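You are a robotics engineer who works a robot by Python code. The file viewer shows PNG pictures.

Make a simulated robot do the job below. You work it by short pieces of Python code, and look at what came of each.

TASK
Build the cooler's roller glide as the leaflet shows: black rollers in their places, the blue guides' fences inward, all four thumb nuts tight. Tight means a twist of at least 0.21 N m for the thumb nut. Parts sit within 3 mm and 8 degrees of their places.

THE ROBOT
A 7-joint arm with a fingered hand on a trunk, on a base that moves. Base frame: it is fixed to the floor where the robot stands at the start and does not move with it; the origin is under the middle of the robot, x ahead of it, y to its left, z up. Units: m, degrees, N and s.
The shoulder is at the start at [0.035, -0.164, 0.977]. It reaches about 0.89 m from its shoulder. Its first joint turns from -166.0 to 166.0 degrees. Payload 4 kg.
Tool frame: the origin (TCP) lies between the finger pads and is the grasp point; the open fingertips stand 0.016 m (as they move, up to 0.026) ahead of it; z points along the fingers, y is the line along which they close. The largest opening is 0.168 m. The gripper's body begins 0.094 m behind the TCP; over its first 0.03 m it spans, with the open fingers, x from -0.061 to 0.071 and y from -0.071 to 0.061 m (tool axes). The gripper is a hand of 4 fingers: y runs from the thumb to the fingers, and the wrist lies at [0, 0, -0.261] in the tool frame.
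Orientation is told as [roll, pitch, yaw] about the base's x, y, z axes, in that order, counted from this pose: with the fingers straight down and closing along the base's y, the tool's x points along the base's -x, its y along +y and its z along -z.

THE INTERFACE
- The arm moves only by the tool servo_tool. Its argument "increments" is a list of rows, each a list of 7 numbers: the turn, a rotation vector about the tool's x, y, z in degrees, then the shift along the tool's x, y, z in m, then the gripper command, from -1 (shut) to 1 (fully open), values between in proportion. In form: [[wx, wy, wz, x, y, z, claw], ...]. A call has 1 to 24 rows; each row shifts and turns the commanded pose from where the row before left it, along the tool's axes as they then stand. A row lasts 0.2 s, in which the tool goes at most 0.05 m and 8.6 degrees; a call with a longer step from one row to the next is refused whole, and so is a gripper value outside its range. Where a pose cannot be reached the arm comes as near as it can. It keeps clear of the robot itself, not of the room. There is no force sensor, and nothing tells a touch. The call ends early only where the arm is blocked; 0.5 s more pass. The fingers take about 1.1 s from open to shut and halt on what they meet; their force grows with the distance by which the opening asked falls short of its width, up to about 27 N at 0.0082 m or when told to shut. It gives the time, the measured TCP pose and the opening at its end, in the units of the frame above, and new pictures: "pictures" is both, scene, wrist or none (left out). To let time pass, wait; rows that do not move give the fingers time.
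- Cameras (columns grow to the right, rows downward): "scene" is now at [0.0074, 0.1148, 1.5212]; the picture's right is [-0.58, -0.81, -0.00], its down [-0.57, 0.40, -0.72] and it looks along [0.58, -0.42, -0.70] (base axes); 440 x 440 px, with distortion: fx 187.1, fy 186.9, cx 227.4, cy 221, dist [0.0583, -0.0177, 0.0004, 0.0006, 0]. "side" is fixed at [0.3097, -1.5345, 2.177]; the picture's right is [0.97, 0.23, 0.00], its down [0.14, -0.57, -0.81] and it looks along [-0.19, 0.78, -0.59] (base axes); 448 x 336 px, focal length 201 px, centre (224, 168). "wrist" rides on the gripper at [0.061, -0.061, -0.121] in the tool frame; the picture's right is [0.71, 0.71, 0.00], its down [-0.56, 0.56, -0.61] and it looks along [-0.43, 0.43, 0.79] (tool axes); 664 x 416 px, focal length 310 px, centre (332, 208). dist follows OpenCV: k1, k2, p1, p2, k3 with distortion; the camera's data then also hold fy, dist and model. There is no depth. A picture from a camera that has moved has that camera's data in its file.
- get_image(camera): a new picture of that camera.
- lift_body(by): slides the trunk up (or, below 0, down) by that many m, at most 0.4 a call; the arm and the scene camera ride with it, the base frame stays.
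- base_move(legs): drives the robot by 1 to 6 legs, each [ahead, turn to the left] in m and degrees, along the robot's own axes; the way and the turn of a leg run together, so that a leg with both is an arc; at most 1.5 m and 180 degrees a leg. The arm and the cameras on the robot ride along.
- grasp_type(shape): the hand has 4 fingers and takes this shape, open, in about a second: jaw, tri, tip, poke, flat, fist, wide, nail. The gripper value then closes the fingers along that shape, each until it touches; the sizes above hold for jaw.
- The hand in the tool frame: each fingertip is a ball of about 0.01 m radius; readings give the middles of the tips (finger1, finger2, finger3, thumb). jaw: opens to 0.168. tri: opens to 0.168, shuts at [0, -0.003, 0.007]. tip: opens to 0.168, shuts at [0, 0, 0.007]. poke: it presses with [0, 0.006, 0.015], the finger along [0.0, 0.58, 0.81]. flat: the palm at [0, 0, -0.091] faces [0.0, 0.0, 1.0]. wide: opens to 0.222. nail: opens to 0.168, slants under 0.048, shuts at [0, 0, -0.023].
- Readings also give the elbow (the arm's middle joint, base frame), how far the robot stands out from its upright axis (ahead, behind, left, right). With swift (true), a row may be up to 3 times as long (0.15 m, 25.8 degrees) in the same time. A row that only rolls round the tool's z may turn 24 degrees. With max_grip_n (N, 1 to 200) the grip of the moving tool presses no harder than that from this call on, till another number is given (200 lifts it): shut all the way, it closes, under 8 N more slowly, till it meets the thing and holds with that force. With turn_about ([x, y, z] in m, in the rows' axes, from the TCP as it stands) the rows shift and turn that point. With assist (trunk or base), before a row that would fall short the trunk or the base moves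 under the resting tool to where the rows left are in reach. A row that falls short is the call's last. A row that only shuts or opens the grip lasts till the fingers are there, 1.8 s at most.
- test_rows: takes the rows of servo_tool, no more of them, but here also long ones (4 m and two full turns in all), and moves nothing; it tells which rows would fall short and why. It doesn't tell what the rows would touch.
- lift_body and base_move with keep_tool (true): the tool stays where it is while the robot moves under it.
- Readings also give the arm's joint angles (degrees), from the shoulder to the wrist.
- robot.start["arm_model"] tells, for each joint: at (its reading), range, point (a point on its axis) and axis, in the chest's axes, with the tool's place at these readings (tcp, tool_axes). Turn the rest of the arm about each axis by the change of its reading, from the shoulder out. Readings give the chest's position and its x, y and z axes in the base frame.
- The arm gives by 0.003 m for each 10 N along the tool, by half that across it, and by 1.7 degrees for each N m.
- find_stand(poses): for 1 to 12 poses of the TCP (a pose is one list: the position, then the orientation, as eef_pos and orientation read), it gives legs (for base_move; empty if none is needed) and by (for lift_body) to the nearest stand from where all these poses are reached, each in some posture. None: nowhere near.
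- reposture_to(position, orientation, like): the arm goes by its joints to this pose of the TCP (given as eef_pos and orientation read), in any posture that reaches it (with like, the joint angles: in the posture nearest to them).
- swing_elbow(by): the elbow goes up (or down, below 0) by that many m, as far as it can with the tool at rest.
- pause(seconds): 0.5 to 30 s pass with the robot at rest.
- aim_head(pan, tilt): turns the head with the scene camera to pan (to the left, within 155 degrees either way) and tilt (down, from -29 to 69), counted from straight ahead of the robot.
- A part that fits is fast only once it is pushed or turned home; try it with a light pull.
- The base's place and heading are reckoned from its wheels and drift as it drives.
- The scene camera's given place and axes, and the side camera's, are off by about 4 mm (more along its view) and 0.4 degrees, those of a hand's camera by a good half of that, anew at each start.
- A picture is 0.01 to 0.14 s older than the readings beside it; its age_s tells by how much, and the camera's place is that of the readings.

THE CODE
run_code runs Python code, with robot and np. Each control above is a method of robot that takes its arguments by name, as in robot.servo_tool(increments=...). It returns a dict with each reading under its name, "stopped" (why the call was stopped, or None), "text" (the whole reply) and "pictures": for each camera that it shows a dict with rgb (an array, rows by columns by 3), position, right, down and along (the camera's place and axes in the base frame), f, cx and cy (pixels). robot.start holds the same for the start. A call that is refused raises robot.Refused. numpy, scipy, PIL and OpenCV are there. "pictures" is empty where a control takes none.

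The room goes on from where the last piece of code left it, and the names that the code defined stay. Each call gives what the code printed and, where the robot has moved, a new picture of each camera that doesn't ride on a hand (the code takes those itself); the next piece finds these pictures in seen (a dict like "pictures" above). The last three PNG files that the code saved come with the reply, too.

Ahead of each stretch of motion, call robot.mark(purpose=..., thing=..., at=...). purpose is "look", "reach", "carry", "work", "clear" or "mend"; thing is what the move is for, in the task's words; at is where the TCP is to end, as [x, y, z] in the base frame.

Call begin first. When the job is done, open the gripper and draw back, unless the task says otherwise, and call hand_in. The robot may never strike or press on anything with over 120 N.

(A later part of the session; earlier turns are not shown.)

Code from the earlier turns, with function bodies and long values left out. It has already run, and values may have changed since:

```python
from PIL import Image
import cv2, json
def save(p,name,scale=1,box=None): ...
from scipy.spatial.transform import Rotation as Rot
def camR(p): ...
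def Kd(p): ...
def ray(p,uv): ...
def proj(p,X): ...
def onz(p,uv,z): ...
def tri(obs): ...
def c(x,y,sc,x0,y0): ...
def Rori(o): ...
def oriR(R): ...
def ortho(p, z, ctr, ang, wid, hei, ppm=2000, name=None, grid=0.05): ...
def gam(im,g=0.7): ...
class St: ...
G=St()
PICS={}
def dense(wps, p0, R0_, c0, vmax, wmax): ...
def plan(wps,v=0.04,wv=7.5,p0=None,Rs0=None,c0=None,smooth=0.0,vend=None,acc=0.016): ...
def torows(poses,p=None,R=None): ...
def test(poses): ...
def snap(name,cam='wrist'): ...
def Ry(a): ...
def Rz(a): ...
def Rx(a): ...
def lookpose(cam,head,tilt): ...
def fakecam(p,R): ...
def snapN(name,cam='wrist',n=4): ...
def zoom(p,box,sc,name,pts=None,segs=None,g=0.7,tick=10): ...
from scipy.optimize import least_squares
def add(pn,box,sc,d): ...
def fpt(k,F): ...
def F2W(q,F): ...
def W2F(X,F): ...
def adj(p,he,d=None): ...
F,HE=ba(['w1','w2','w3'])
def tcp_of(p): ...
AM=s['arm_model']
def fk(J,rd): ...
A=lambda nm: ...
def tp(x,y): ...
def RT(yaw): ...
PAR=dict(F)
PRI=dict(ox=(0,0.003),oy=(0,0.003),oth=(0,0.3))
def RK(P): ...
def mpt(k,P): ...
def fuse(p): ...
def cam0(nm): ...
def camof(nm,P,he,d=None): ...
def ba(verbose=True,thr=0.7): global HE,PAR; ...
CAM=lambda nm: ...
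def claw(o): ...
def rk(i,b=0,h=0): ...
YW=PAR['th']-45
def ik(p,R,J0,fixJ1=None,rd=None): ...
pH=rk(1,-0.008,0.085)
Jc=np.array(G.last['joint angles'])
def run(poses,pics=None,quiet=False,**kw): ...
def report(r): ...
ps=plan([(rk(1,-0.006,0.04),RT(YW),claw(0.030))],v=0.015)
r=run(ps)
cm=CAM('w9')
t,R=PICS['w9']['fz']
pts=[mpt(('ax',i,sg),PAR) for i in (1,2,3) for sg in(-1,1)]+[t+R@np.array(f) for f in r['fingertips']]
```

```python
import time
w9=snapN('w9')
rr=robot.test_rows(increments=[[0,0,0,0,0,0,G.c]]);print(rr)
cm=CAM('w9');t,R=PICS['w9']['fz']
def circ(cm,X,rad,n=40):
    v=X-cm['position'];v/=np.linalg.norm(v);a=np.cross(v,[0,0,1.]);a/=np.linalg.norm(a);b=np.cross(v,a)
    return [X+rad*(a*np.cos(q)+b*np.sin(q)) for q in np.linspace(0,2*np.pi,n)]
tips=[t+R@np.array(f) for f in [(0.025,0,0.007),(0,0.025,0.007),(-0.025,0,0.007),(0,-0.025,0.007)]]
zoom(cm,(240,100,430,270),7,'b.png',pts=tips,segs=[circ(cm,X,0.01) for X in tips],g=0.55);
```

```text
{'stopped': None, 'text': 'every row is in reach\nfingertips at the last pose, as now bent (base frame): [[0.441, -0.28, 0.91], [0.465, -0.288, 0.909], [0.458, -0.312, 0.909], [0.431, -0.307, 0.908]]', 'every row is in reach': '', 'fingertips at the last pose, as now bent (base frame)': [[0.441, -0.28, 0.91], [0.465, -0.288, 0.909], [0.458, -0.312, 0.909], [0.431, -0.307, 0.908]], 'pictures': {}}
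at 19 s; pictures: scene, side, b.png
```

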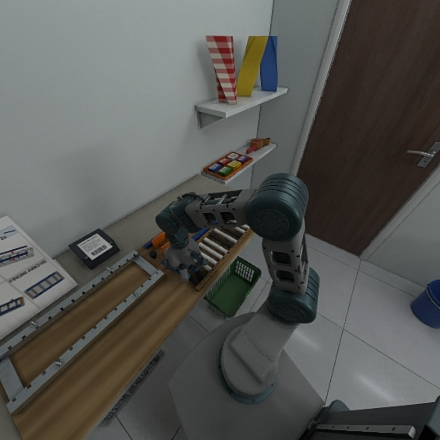

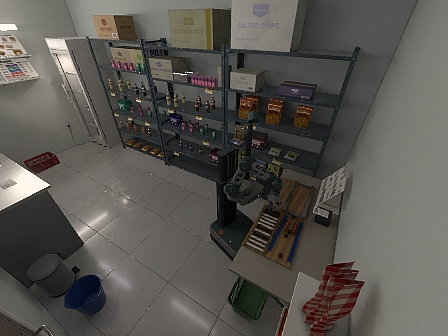

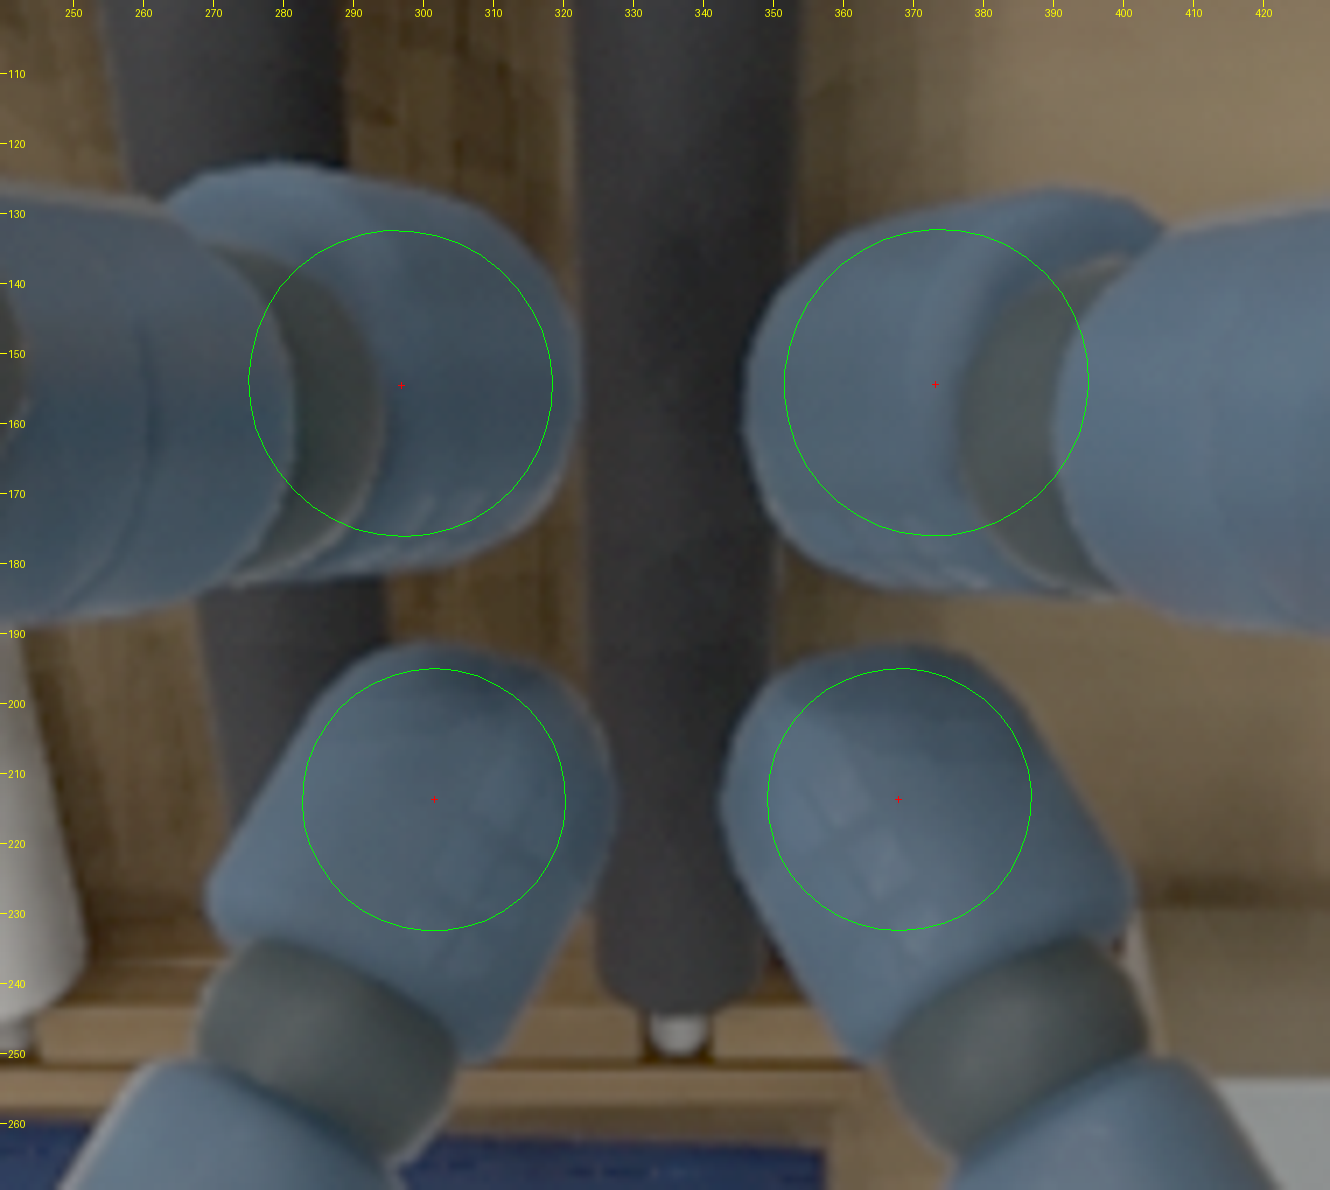

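```python
add('w7',(240,0),5,{('ax',1,-1):(478,207),('ax',2,-1):(225,209),('ax',1,1):(479,1025),('ax',2,1):(297,1027),('ax',3,1):(117,1030),('co',1,-1):(744,1032)})
add('w8',(240,0),5,{('ax',1,-1):(480,86),('ax',2,-1):(175,88),('ax',1,1):(475,1060),('ax',2,1):(268,1061),('ax',3,1):(61,1064),('co',1,-1):(780,1071)})
add('w9',(240,0),5,{('ax',1,-1):(493,133),('ax',2,-1):(112,136),('ax',1,1):(484,1240)})
add('w9',(0,0),2,{('ax',3,-1):(367,56),('ax',4,-1):(214,57),('ax',5,-1):(60,58),('ax',3,1):(484,497),('sb',11,-1):(1202,545),('sb',10,-1):(1291,545)} if False else {('ax',3,-1):(367,56),('ax',4,-1):(214,57),('ax',5,-1):(60,58),('ax',3,1):(484,497)})
ba()
YW=PAR['rth']-45
r=run(plan([(rk(1,-0.003,0.028),RT(YW),claw(0.030))],v=0.008));print(r['fingertips'])
```

```text
w1 ('st', 1, -1) [-0.2  0.8]; w2 ('st', 1, -1) [ 0.  -1.3]; w3 ('ci', -1, 1) [0.8 0. ]; w6 ('P', 'nutA') [-0.  -0.8]; w8 ('ax', 2, -1) [-0.8 -0. ]; w9 ('ax', 2, -1) [-1.1  0.2]; 
x 0.6804 0.0021 | y -0.0803 0.0017 | th -16.3473 0.1851 | zt 0.8852 0.0025 | pitch 0.032 0.0001 | bi 0.0643 0.0003 | bs 0.0731 0.0003 | bo 0.0925 0.0004 | L 0.2223 0.0007 | sa 0.1126 0.0004 | sb 0.0832 0.0004 | sh 0.017 0.0003 | rx 0.4553 0.0012 | ry -0.297 0.0012 | rth -16.3555 0.168 | rz 0.8711 0.0023 | rp 0.0355 0.0001 | ha 0.0718 0.0002 | nutA_x 0.6224 0.0015 | nutA_y -0.3288 0.0012 | nutA_z 0.8848 0.0027 | ox 0.0022 0.001 | oy 0.0055 0.0008 | oth 0.4601 0.0871 | 
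he [-0.8292 -0.059  -1.1248] [ 0.011  -0.2834  0.0419] [1.3341 1.5302 1.8256] [0.0762 0.1225 0.1254]
w1 [ 0.03 -0.01  0.38  0.01 -0.05 -0.  ]
w2 [ 0.12 -0.   -0.34 -0.03  0.06 -0.02]
w3 [-0.13  0.06  0.03  0.01  0.01  0.03]
w6 [-0.24  0.28 -0.23  0.05  0.   -0.  ]
w7 [ 0.98 -0.11  0.06 -0.   -0.03  0.02]
w8 [ 0.02 -0.11 -0.2   0.    0.01  0.03]
w9 [-0.25 -0.06  0.38  0.   -0.01 -0.17]
t 19.9 pos [0.452, -0.2975, 0.8968] open 0.0292 err mm [-0.4 -1.3 -2.3] fk [ 0.2 -0.8  0.3] deg [ 0.05 -0.1  -0.05] J [79.3, -109.3, 14.4, 111.9, -0.1, 53.6, -33.3] ch [0.1196, -0.0822, 1.0558]  
[[0.0243, 0.0001, 0.0059], [-0.0005, 0.0236, 0.008], [-0.0242, 0.0003, 0.0075], [0.0, -0.0242, 0.0062]]
at 20 s; pictures: scene, side
```

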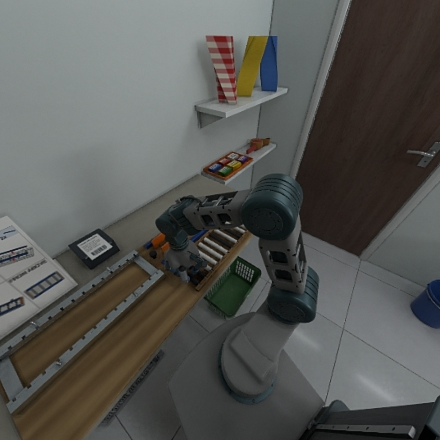

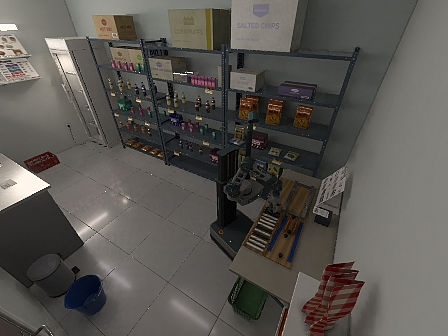

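```python
w10=snapN('w10')
cm=CAM('w10');t,R=PICS['w10']['fz']
tips=[t+R@np.array(f) for f in [(0.024,0,0.007),(0,0.024,0.007),(-0.024,0,0.007),(0,-0.024,0.007)]]
pts=[mpt(('ax',i,sg),PAR) for i in (1,2,3) for sg in(-1,1)]
zoom(cm,(240,0,430,270),5,'b.png',pts=tips+pts,segs=[circ(cm,X,0.01) for X in tips],g=0.55);
print(robot.test_rows(increments=[[0,0,0,0,0,0,G.c]])['text'])
```

```text
every row is in reach
fingertips at the last pose, as now bent (base frame): [[0.441, -0.275, 0.892], [0.474, -0.285, 0.892], [0.464, -0.317, 0.892], [0.431, -0.308, 0.892]]
at 20 s; pictures: scene, side, b.png
```

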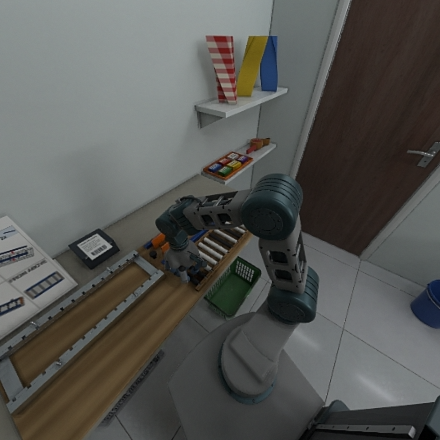

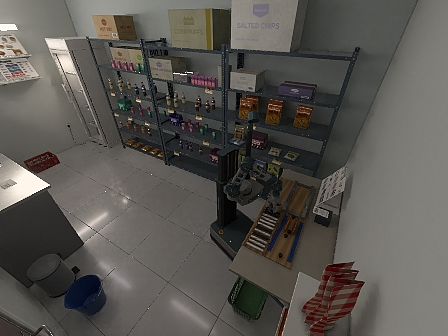

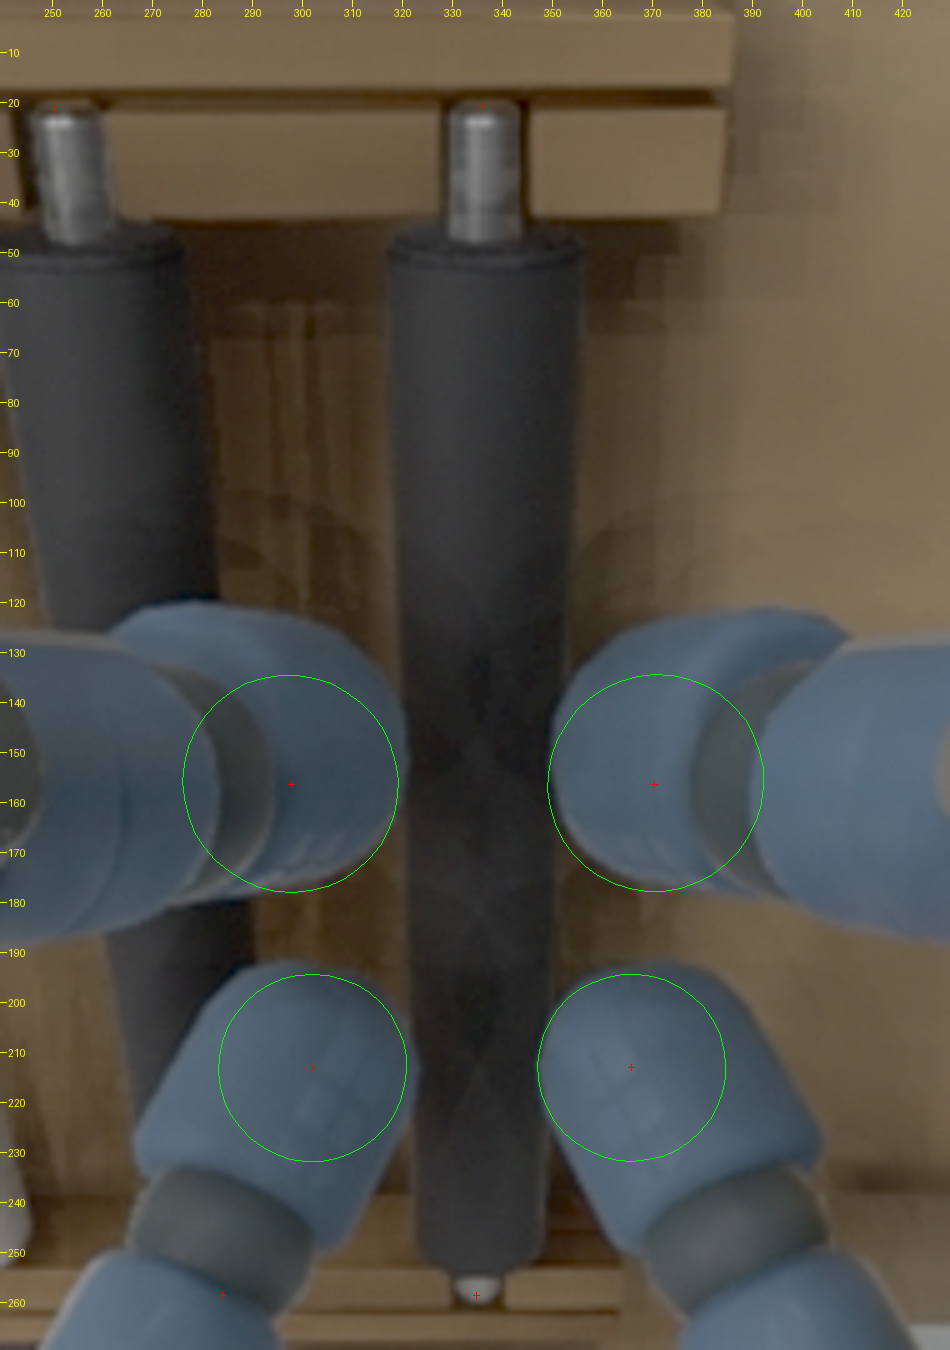

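```python
r=run(plan([(rk(1,-0.003,0.0145),RT(YW),claw(0.030))],v=0.006));print(r['fingertips'])
w11=snapN('w11',n=2)
r=run([(G.p,G.R,-1.0)],max_grip_n=8);print(r['fingertips'])
w12=snapN('w12',n=2)
def pair(names,box=(250,0,420,270),sc=4,name='b.png',extra=None,g=0.55):
    ims=[]
    for nm in names:
        cm=CAM(nm);ims.append(np.array(zoom(cm,box,sc,None,pts=extra,g=g)))
    Image.fromarray(np.concatenate(ims,1)).save(name)
pair(['w11','w12'],extra=pts)
```

```text
t 20.8 pos [0.453, -0.2963, 0.8856] open 0.0291 err mm [ 0.6 -0.1 -0. ] fk [-0.8 -0.1  1.1] deg [ 0.06  0.   -0.06] J [79.3, -109.4, 15.7, 113.0, -0.1, 51.3, -33.2] ch [0.1196, -0.0822, 1.0558]  
[[0.0237, -0.0006, 0.0067], [-0.0005, 0.0236, 0.008], [-0.0242, 0.0003, 0.0075], [0.0, -0.0242, 0.0062]]
t 21.8 pos [0.4534, -0.2963, 0.8861] open 0.0211 err mm [ 1.  -0.1  0.5] fk [-0.4 -0.1  1.1] deg [ 0.05 -0.1  -0.06] J [79.3, -109.4, 15.7, 113.0, -0.1, 51.2, -33.2] ch [0.1195, -0.0822, 1.0558]  
[[0.0183, -0.0013, 0.0059], [0.0, 0.0183, 0.0064], [-0.018, -0.0002, 0.0078], [-0.0007, -0.0176, 0.0048]]
at 22 s; pictures: scene, side, b.png
```

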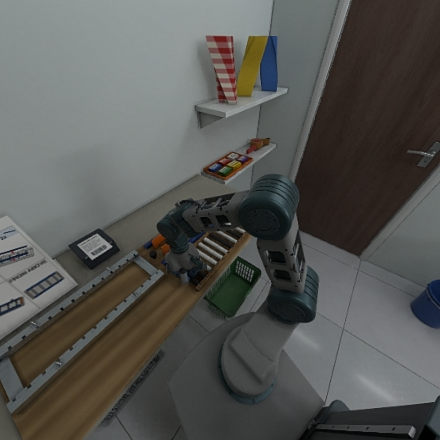

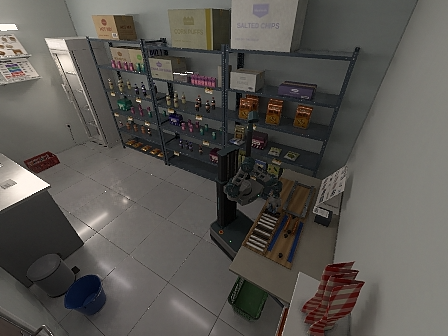

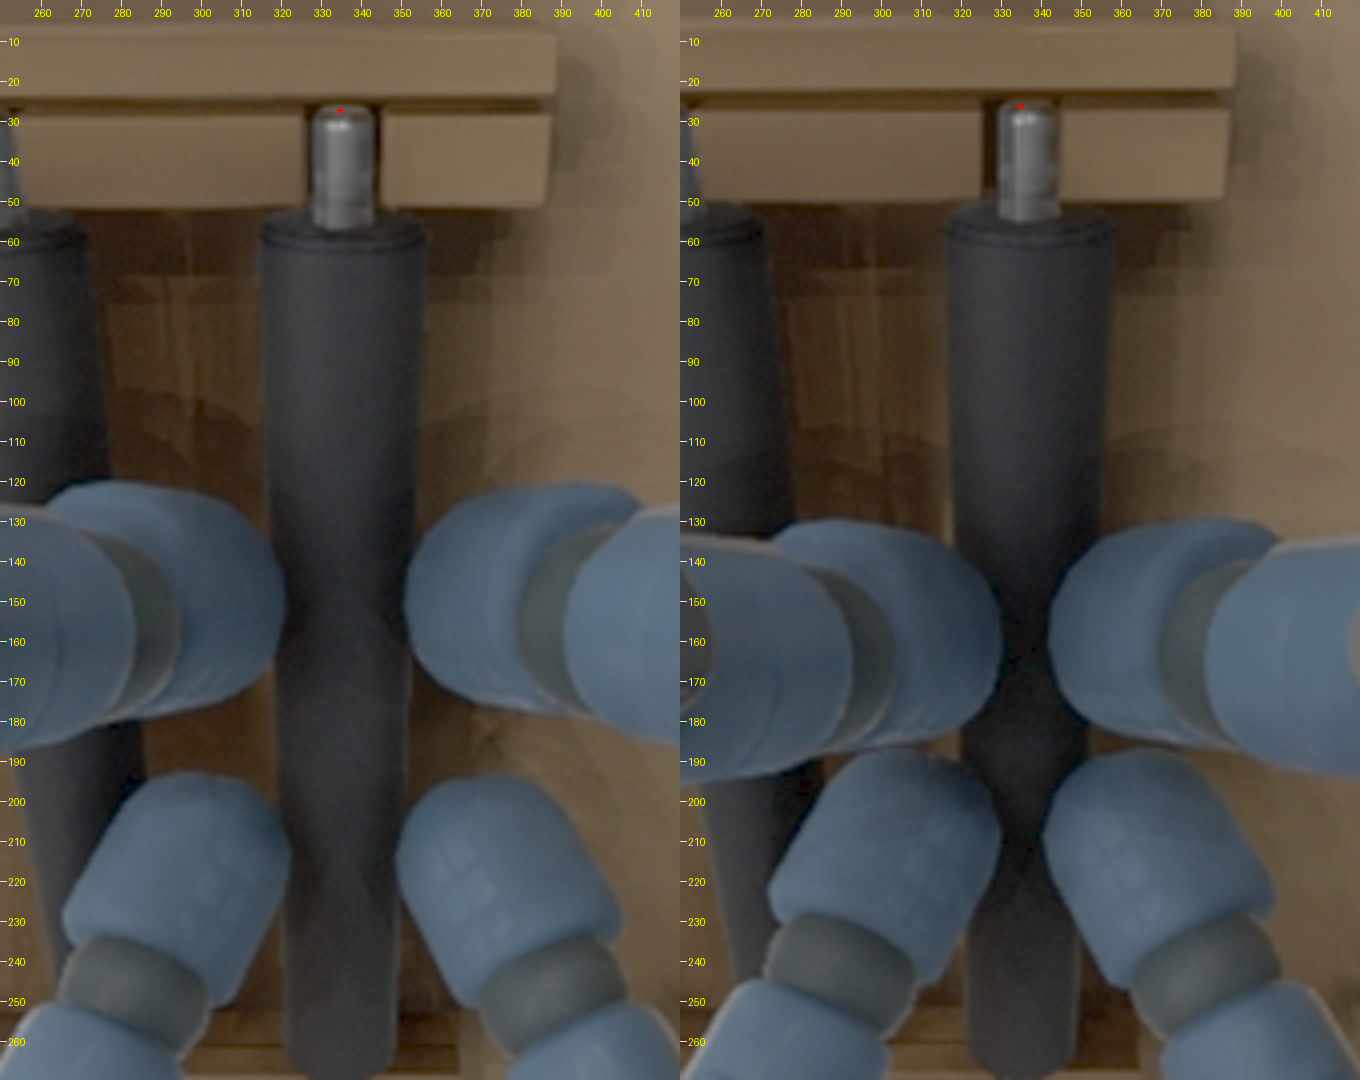

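```python
robot.mark(purpose='mend',thing='black roller',at=[float(x) for x in rk(1,-0.003,0.0095)])
r=run([(G.p,G.R,claw(0.032))]);print(r['fingertips'])
r=run(plan([(rk(1,-0.003,0.0095),RT(YW),claw(0.032))],v=0.004));print(r['fingertips'])
w13=snapN('w13',n=2)
r=run([(G.p,G.R,-1.0)],max_grip_n=8);print(r['fingertips'])
w14=snapN('w14',n=2)
pair(['w13','w14'],box=(250,0,420,290),extra=pts)
```

```text
t 23.1 pos [0.4531, -0.2964, 0.8853] open 0.0337 err mm [ 0.7 -0.2 -0.3] fk [ 0.  -0.2  1.1] deg [ 0.04 -0.2  -0.06] J [79.3, -109.4, 15.7, 113.0, -0.1, 51.1, -33.2] ch [0.1195, -0.0822, 1.0558]  
[[0.0242, 0.0002, 0.0058], [0.0, 0.0252, 0.0059], [-0.0252, 0.0004, 0.0059], [0.0003, -0.0253, 0.0059]]
t 23.9 pos [0.4538, -0.2952, 0.8818] open 0.032 err mm [1.4 1.  1.2] fk [0.8 0.7 1.5] deg [ 0.05 -0.09  0.04] J [79.1, -109.4, 16.3, 113.2, -0.1, 50.4, -33.1] ch [0.1197, -0.0823, 1.0558]  
[[0.0251, 0.0004, 0.0062], [0.0, 0.0252, 0.0059], [-0.0252, 0.0004, 0.0059], [0.0001, -0.025, 0.0065]]
t 24.6 pos [0.4534, -0.2954, 0.882] open 0.0271 err mm [1.  0.8 1.4] fk [-0.1  0.3  1.5] deg [ 0.07 -0.   -0.06] J [79.2, -109.4, 16.3, 113.2, -0.1, 50.5, -33.1] ch [0.1195, -0.0823, 1.0558]  
[[0.0211, 0.0003, 0.0062], [0.0004, 0.0221, 0.006], [-0.0211, -0.0003, 0.0059], [0.0007, -0.021, 0.0061]]
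at 25 s; pictures: scene, side, b.png
```

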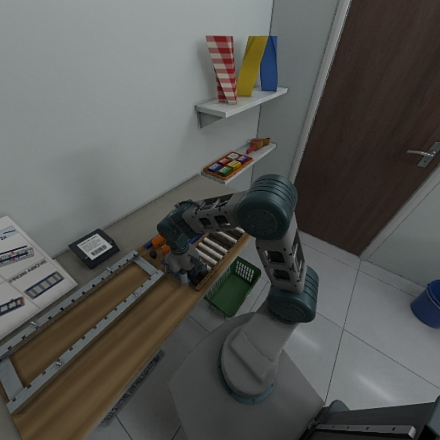

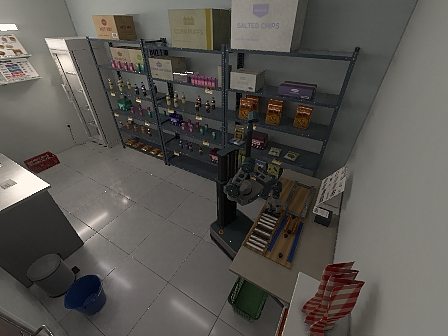

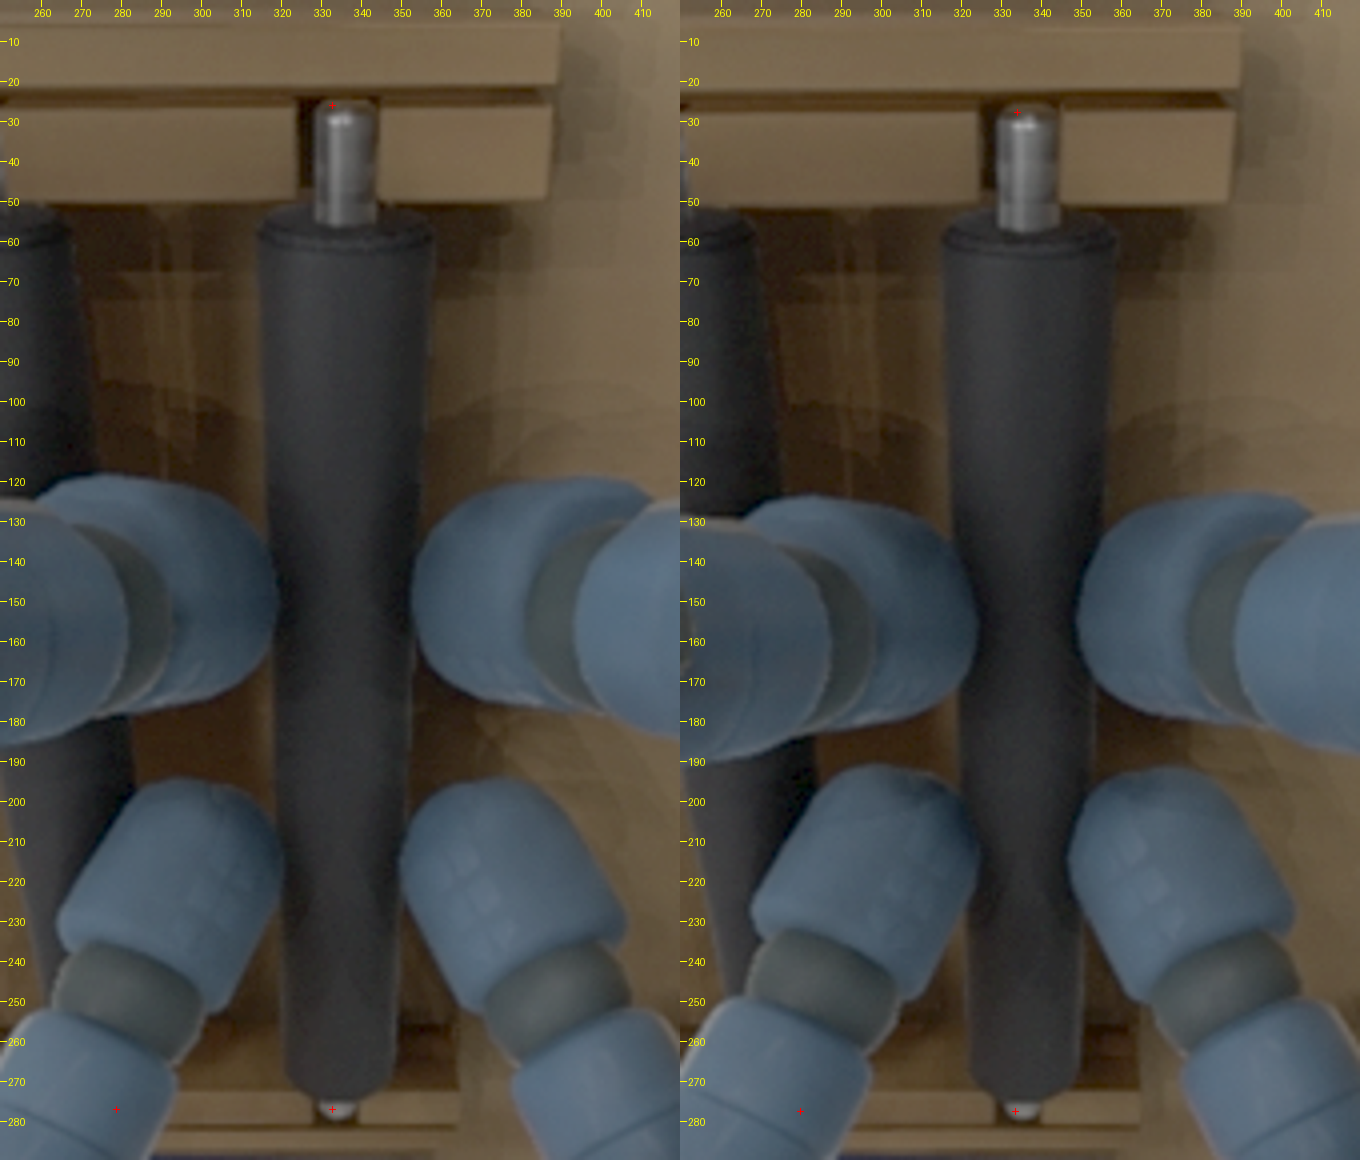

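```python
robot.mark(purpose='carry',thing='black roller',at=[float(x) for x in F2W((-4.5*0.032,-0.003,0.012),PAR)])
r=run(plan([(rk(1,-0.003,0.021),RT(YW),-1)],v=0.005));print(r['fingertips'])
w15=snapN('w15',n=2)
pair(['w14','w15'],box=(250,0,420,290),extra=pts)
```

```text
t 25.8 pos [0.4511, -0.2948, 0.8937] open 0.0274 err mm [-1.3  1.4  1.6] fk [0.3 0.6 2. ] deg [ 0.05 -0.1   0.05] J [78.8, -109.1, 14.7, 112.7, -0.1, 52.5, -33.1] ch [0.1196, -0.0822, 1.0558]  
[[0.021, -0.0005, 0.0063], [-0.0001, 0.0213, 0.0046], [-0.021, -0.0003, 0.0058], [0.0, -0.0202, 0.0067]]
at 26 s; pictures: scene, side, b.png
```

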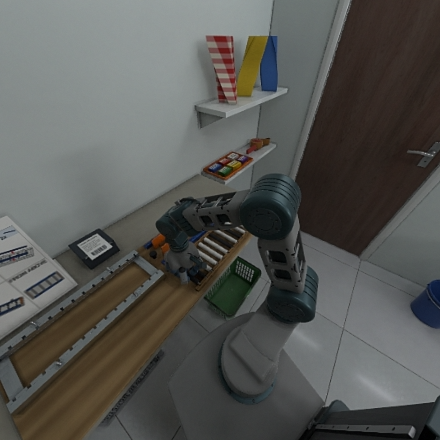

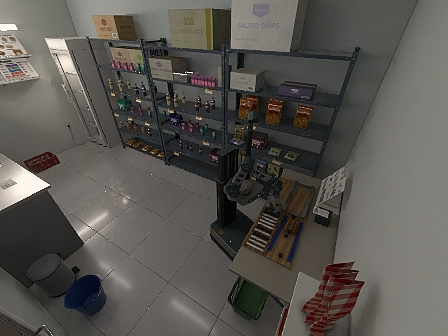

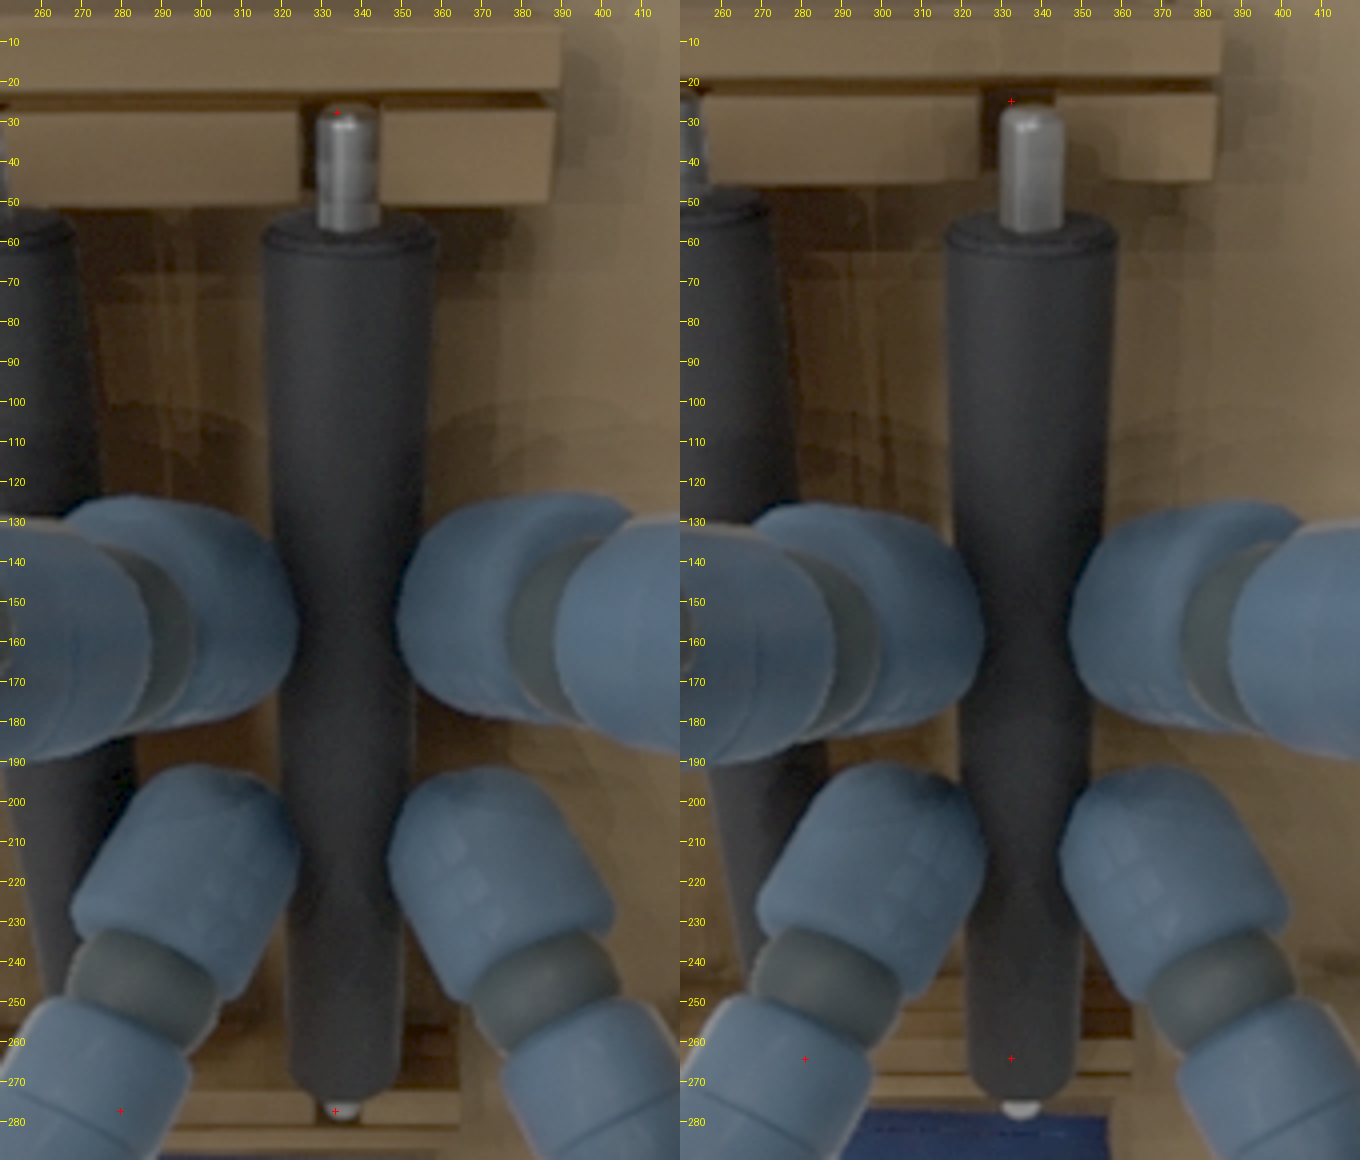

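```python
def fr(k,b=0,h=0): return F2W(((k-6.5)*PAR['pitch'],b,h),PAR)
RF=RT(PAR['th']-45)
def up(p,z): return np.array([p[0],p[1],z])
way=[(up(G.p,0.945),RF),(up(fr(2,-0.003),0.945),RF),(fr(2,-0.003,0.03),RF)]
back=[(fr(2,-0.003,0.01),RF),(up(fr(2,-0.003),0.94),RF),(up(rk(2,-0.003),0.94),RF),(rk(2,-0.003,0.01),RF)]
test([(p,R,-1) for p,R in way+back])
ps=plan(way,smooth=0.7);print(len(ps));test(ps)
for j1 in (-20,0,10,20,30):
    J,e=ik(up(fr(2,-0.003),0.93),RF,np.array([j1,-60,45,60,0,70,10.]),j1);print(J.round(1),round(e,2))
```

```text
every row is in reach
fingertips at the last pose, as now bent (base frame): [[0.432, -0.312, 0.875], [0.461, -0.32, 0.876], [0.453, -0.349, 0.875], [0.425, -0.34, 0.875]]
15
every row is in reach
fingertips at the last pose, as now bent (base frame): [[0.708, 0.077, 0.909], [0.737, 0.069, 0.91], [0.729, 0.04, 0.909], [0.701, 0.049, 0.909]]
[-20.  -44.   30.9  80.6  -0.   68.5   0.6] 0.0
[ -0.  -67.9  43.3  60.   -0.   76.6   4.5] 0.0
[ 10.  -78.9  53.5  42.1  -0.   84.4   5.5] 0.0
[ 16.3 -85.5  68.1  15.    0.   96.7   5.7] 1.71
[ 18.1 -87.3  68.2  15.    0.   96.2   5.7] 5.54
at 26 s; pictures: scene, side
```

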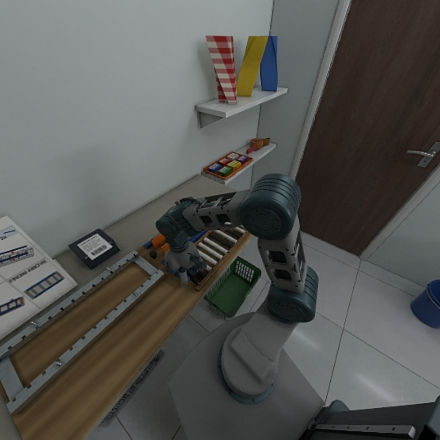

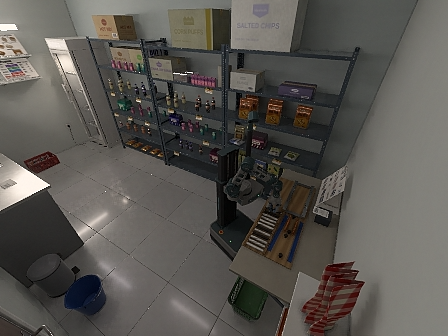

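```python
ps=plan([(up(G.p,0.945),RF),(up(fr(2,-0.003),0.945),RF),(fr(2,-0.003,0.032),RF)],smooth=0.7,v=0.035,acc=0.012,vend=0.008)
r=run(ps);print(r['fingertips'])
h1=snapN('h1',n=3)
def fpts(ks): return [mpt((t,k,sg),PAR) for t in('sb','si') for k in ks for sg in(-1,1)]
cm=CAM('h1')
zoom(cm,(0,0,664,416),2,'a.png',pts=fpts(range(14)),tick=50);zoom(cm,(230,0,440,300),5,'b.png',pts=fpts(range(14)),g=0.6);
```

```text
t 29.9 pos [0.7184, 0.0591, 0.919] open 0.026 err mm [0.3 0.4 1.8] fk [-0.4  0.7  2.6] deg [ 0.1  -0.15  0.05] J [7.6, -76.4, 50.4, 50.0, 0.0, 79.4, 5.3] ch [0.1195, -0.082, 1.0576]  
[[0.021, -0.0005, 0.0063], [-0.0001, 0.0213, 0.0046], [-0.021, -0.0003, 0.0058], [0.0, -0.0202, 0.0067]]
at 30 s; pictures: scene, side, a.png, b.png
```

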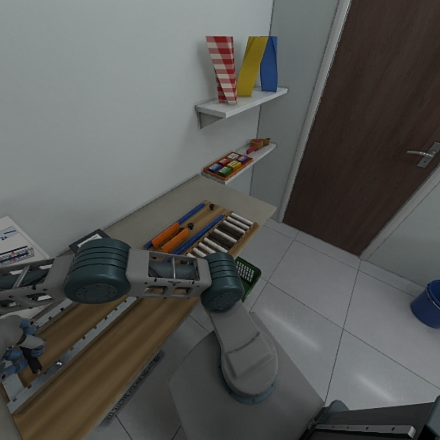

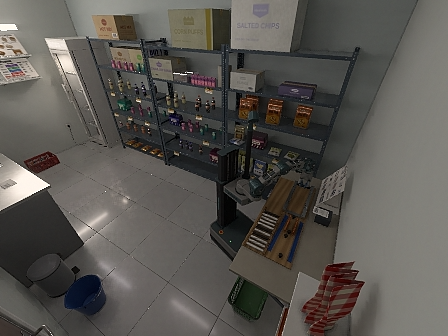

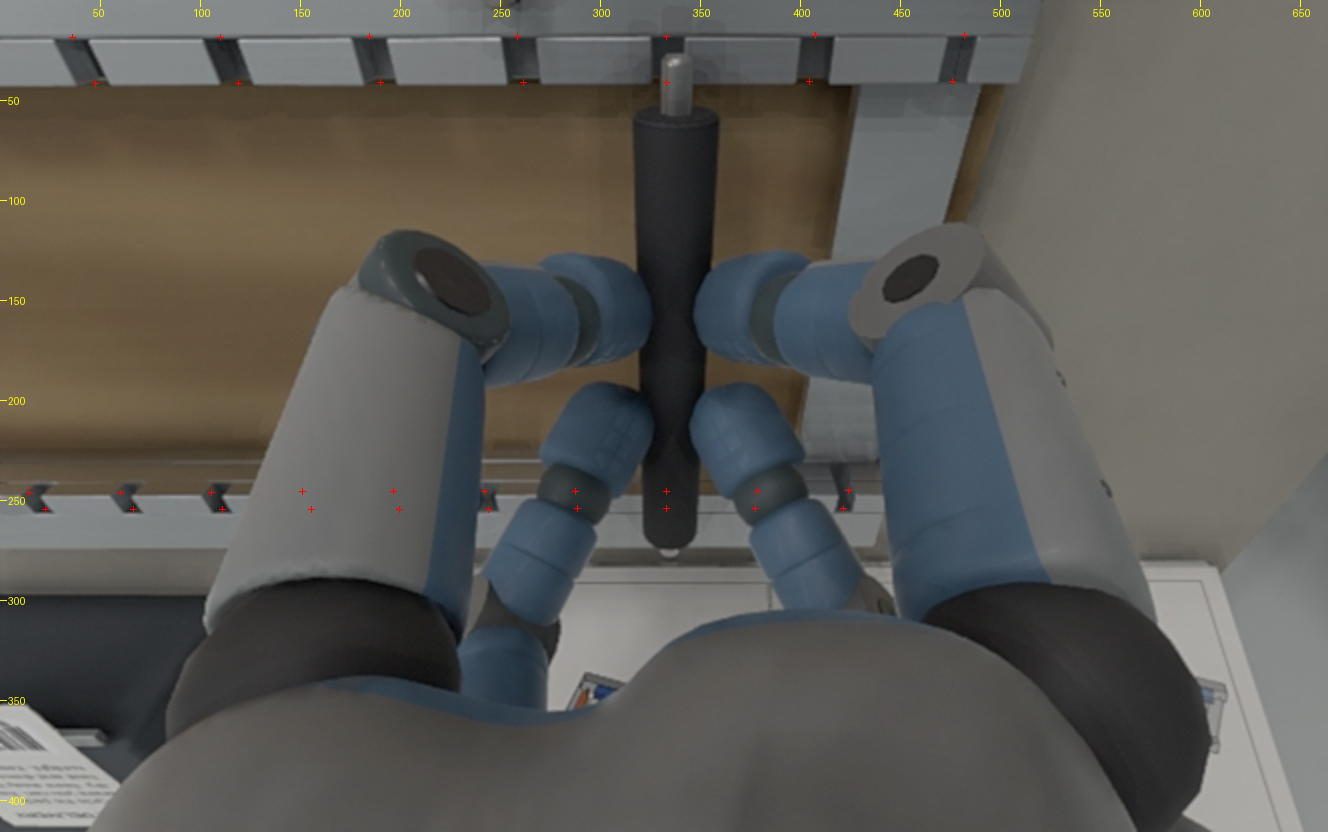

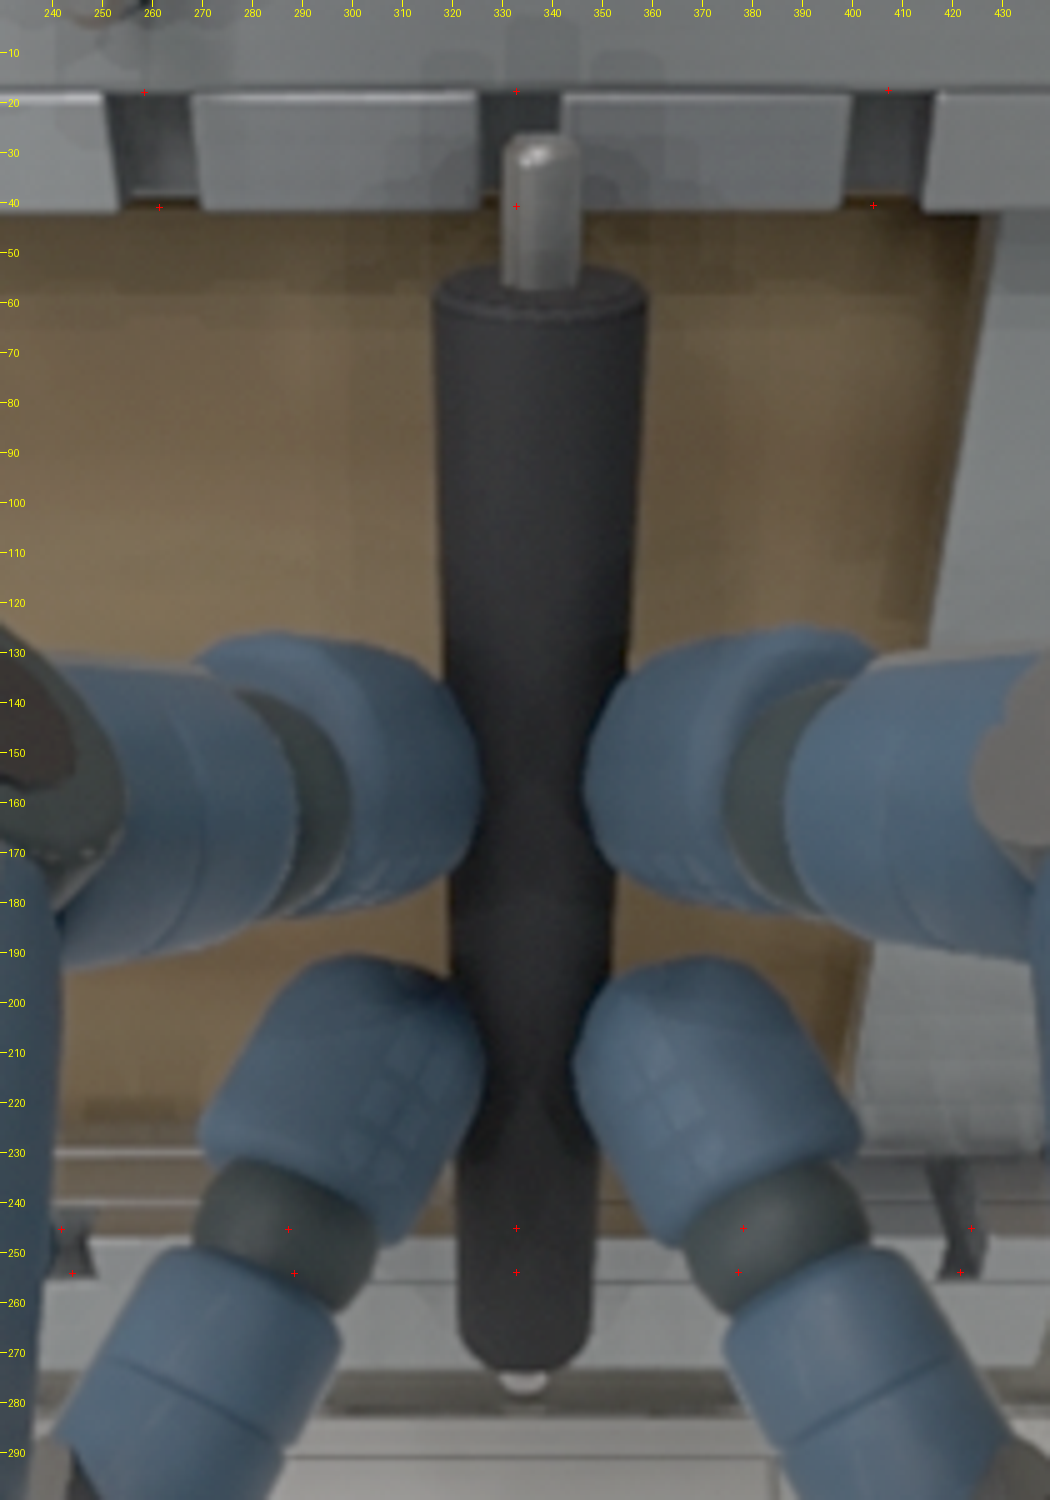

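```python
from scipy.ndimage import map_coordinates, gaussian_filter
def polymask(polys,sc=2):
    m=np.zeros((416,664),np.uint8)
    for P in polys: cv2.fillPoly(m,[(np.array(P)/sc).astype(np.int32)],1)
    return m
HM=polymask([[(195,615),(320,280),(350,225),(400,212),(480,245),(570,235),(660,275),(665,400),(660,460),(612,545),(570,630),(560,700),(630,670),(700,610),(770,595),(740,545),(680,450),(685,275),(790,235),(870,245),(960,205),(1010,250),(1070,350),(1180,640),(1230,760),(1210,832),(100,832)]])
RM=polymask([[(650,40),(705,40),(730,110),(710,570),(630,570),(622,110)]])
def edge_search(img,uv,nrm,rng=3.0,pol=0,tang=1.0):
    # uv (N,2), nrm (N,2): returns offsets and strengths
    ts=np.arange(-rng-0.5,rng+0.51,0.25);tg=np.c_[-nrm[:,1],nrm[:,0]]
    prof=0
    for o in (-tang,0,tang):
        xy=uv[:,None,:]+ts[None,:,None]*nrm[:,None,:]+o*tg[:,None,:]
        prof=prof+np.stack([map_coordinates(img[...,ch],[xy[...,1],xy[...,0]],order=3,mode='nearest',prefilter=False) for ch in range(3)],-1)/3
    g=(prof[:,4:]-prof[:,:-4]);tc=ts[2:-2]
    pol=np.broadcast_to(pol,len(uv))
    gm=np.where(pol[:,None]==0,np.linalg.norm(g,axis=-1),pol[:,None]*g.sum(-1)/np.sqrt(3))
    i=np.clip(gm.argmax(1),1,len(tc)-2);n=np.arange(len(uv))
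    a,b,c_=gm[n,i-1],gm[n,i],gm[n,i+1];den=a-2*b+c_
    off=tc[i]+np.where(den<-1e-9,0.5*(a-c_)/np.where(den<-1e-9,den,-1),0).clip(-1,1)*0.25
    ok=(gm.argmax(1)>0)&(gm.argmax(1)<len(tc)-1)
    return off,b*ok
def frame_edges(P,ks=range(14)):
    E=[];w=P.get('sw',0.007)/2;pt=P['pitch']
    for k in ks:
        a=(k-6.5)*pt
        for sg in(-1,1):
            for f in (0.3,0.55,0.8):
                b=sg*(P['bi']+f*(P['bs']-P['bi']))
                E.append(((a-w,b,0),(-1,0,0),1));E.append(((a+w,b,0),(1,0,0),1))
            E.append(((a,sg*P['bs'],0),(0,sg,0),1))
            if k<13:
                for f in (0.3,0.5,0.7):
                    if 0<k<12: E.append(((a+f*pt,sg*P['bi'],0),(0,sg,0),0))
                    E.append(((a+f*pt,sg*P['bo'],0),(0,sg,0),0))
    return E
def fit_edges(cm,img,fun,x0,sig,mask,iters=(4,2.5,1.5),minstr=5,show=None):
    # fun(x)-> (camera, X (N,3), Nrm (N,3), pol)
    x=np.array(x0,float);img=img.astype(float)
    for rng in iters:
        cam,X,N,pol=fun(x);uv=proj(cam,X);
        T=N[1] if isinstance(N,tuple) else None
        nn=N[0] if isinstance(N,tuple) else N
        d=proj(cam,X+nn*1e-4)-uv
        if T is not None:
            tt=proj(cam,X+T*1e-4)-uv;n2=np.c_[-tt[:,1],tt[:,0]];d=n2*np.sign((n2*d).sum(1))[:,None]
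        d/=np.linalg.norm(d,axis=1)[:,None]
        ins=(uv[:,0]>4)&(uv[:,0]<659)&(uv[:,1]>4)&(uv[:,1]<411)&(((X-cam['position'])@cam['along'])>0.02)
        if mask is not None: ins&=mask[uv[:,1].round().astype(int).clip(0,415),uv[:,0].round().astype(int).clip(0,663)]==0
        off,st=edge_search(img,uv,d,rng,pol);ok=ins&(st>minstr);tgt=uv+off[:,None]*d
        def res(x):
            cam,X,_,_=fun(x);return np.r_[((proj(cam,X[ok])-tgt[ok])*d[ok]).sum(1)/0.3,(x-x0)/sig]
        o=least_squares(res,x,x_scale=sig,loss='cauchy');x=o.x
    e=o.fun[:ok.sum()]*0.3
    return x,dict(n=int(ok.sum()),mad=float(np.median(abs(e))),tgt=tgt[ok],e=e,X=fun(x)[1][ok],d=d[ok],ok=ok)
def movecam(cm,d):
    M=Rot.from_rotvec(d[3:6]).as_matrix()@camR(cm);q=dict(cm);q.update(position=cm['position']+d[:3],right=M[:,0],down=M[:,1],along=M[:,2]);return q
def Fdir(v,P): return F2W(v,P)-F2W((0,0,0),P)
def fit_frame(nm,mask,free=(),iters=(4,2.5,1.5),sig=(0.0015,0.15)):
    cm=camof(nm,PAR,HE)
    def fun(x):
        P=dict(PAR);P.update({k:PAR[k]+x[6+i] for i,k in enumerate(free)})
        E=frame_edges(P);N=np.array([e[1] for e in E],float)
        return movecam(cm,x),F2W(np.array([e[0] for e in E]),P),(Fdir(N,P),Fdir(np.c_[-N[:,1],N[:,0],N[:,2]],P)),np.array([e[2] for e in E])
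    sg=np.r_[[sig[0]]*3,[np.radians(sig[1])]*3,[0.001]*len(free)]
    x,inf=fit_edges(cm,cm['rgb'],fun,np.zeros(len(sg)),sg,mask,iters)
    print(nm,'frame fit n',inf['n'],'mad',round(inf['mad'],2),'d mm',(x[:3]*1e3).round(2),'deg',np.degrees(x[3:6]).round(2),{k:round(PAR[k]+x[6+i],5) for i,k in enumerate(free)})
    return movecam(cm,x),inf
PAR['sw']=0.007;PRI['sw']=(0.007,0.001)
cmf,inf=fit_frame('h1',HM|RM,free=('sw','bi','bs','bo'))
zoom(cmf,(0,0,664,300),2,'a.png',pts=inf['X'],tick=50);
```

```text
h1 frame fit n 94 mad 0.1 d mm [-0.33 -0.27 -1.17] deg [ 0.01 -0.04  0.01] {'sw': np.float64(0.0074), 'bi': np.float64(0.06435), 'bs': np.float64(0.07342), 'bo': np.float64(0.0926)}
at 30 s; pictures: a.png
```

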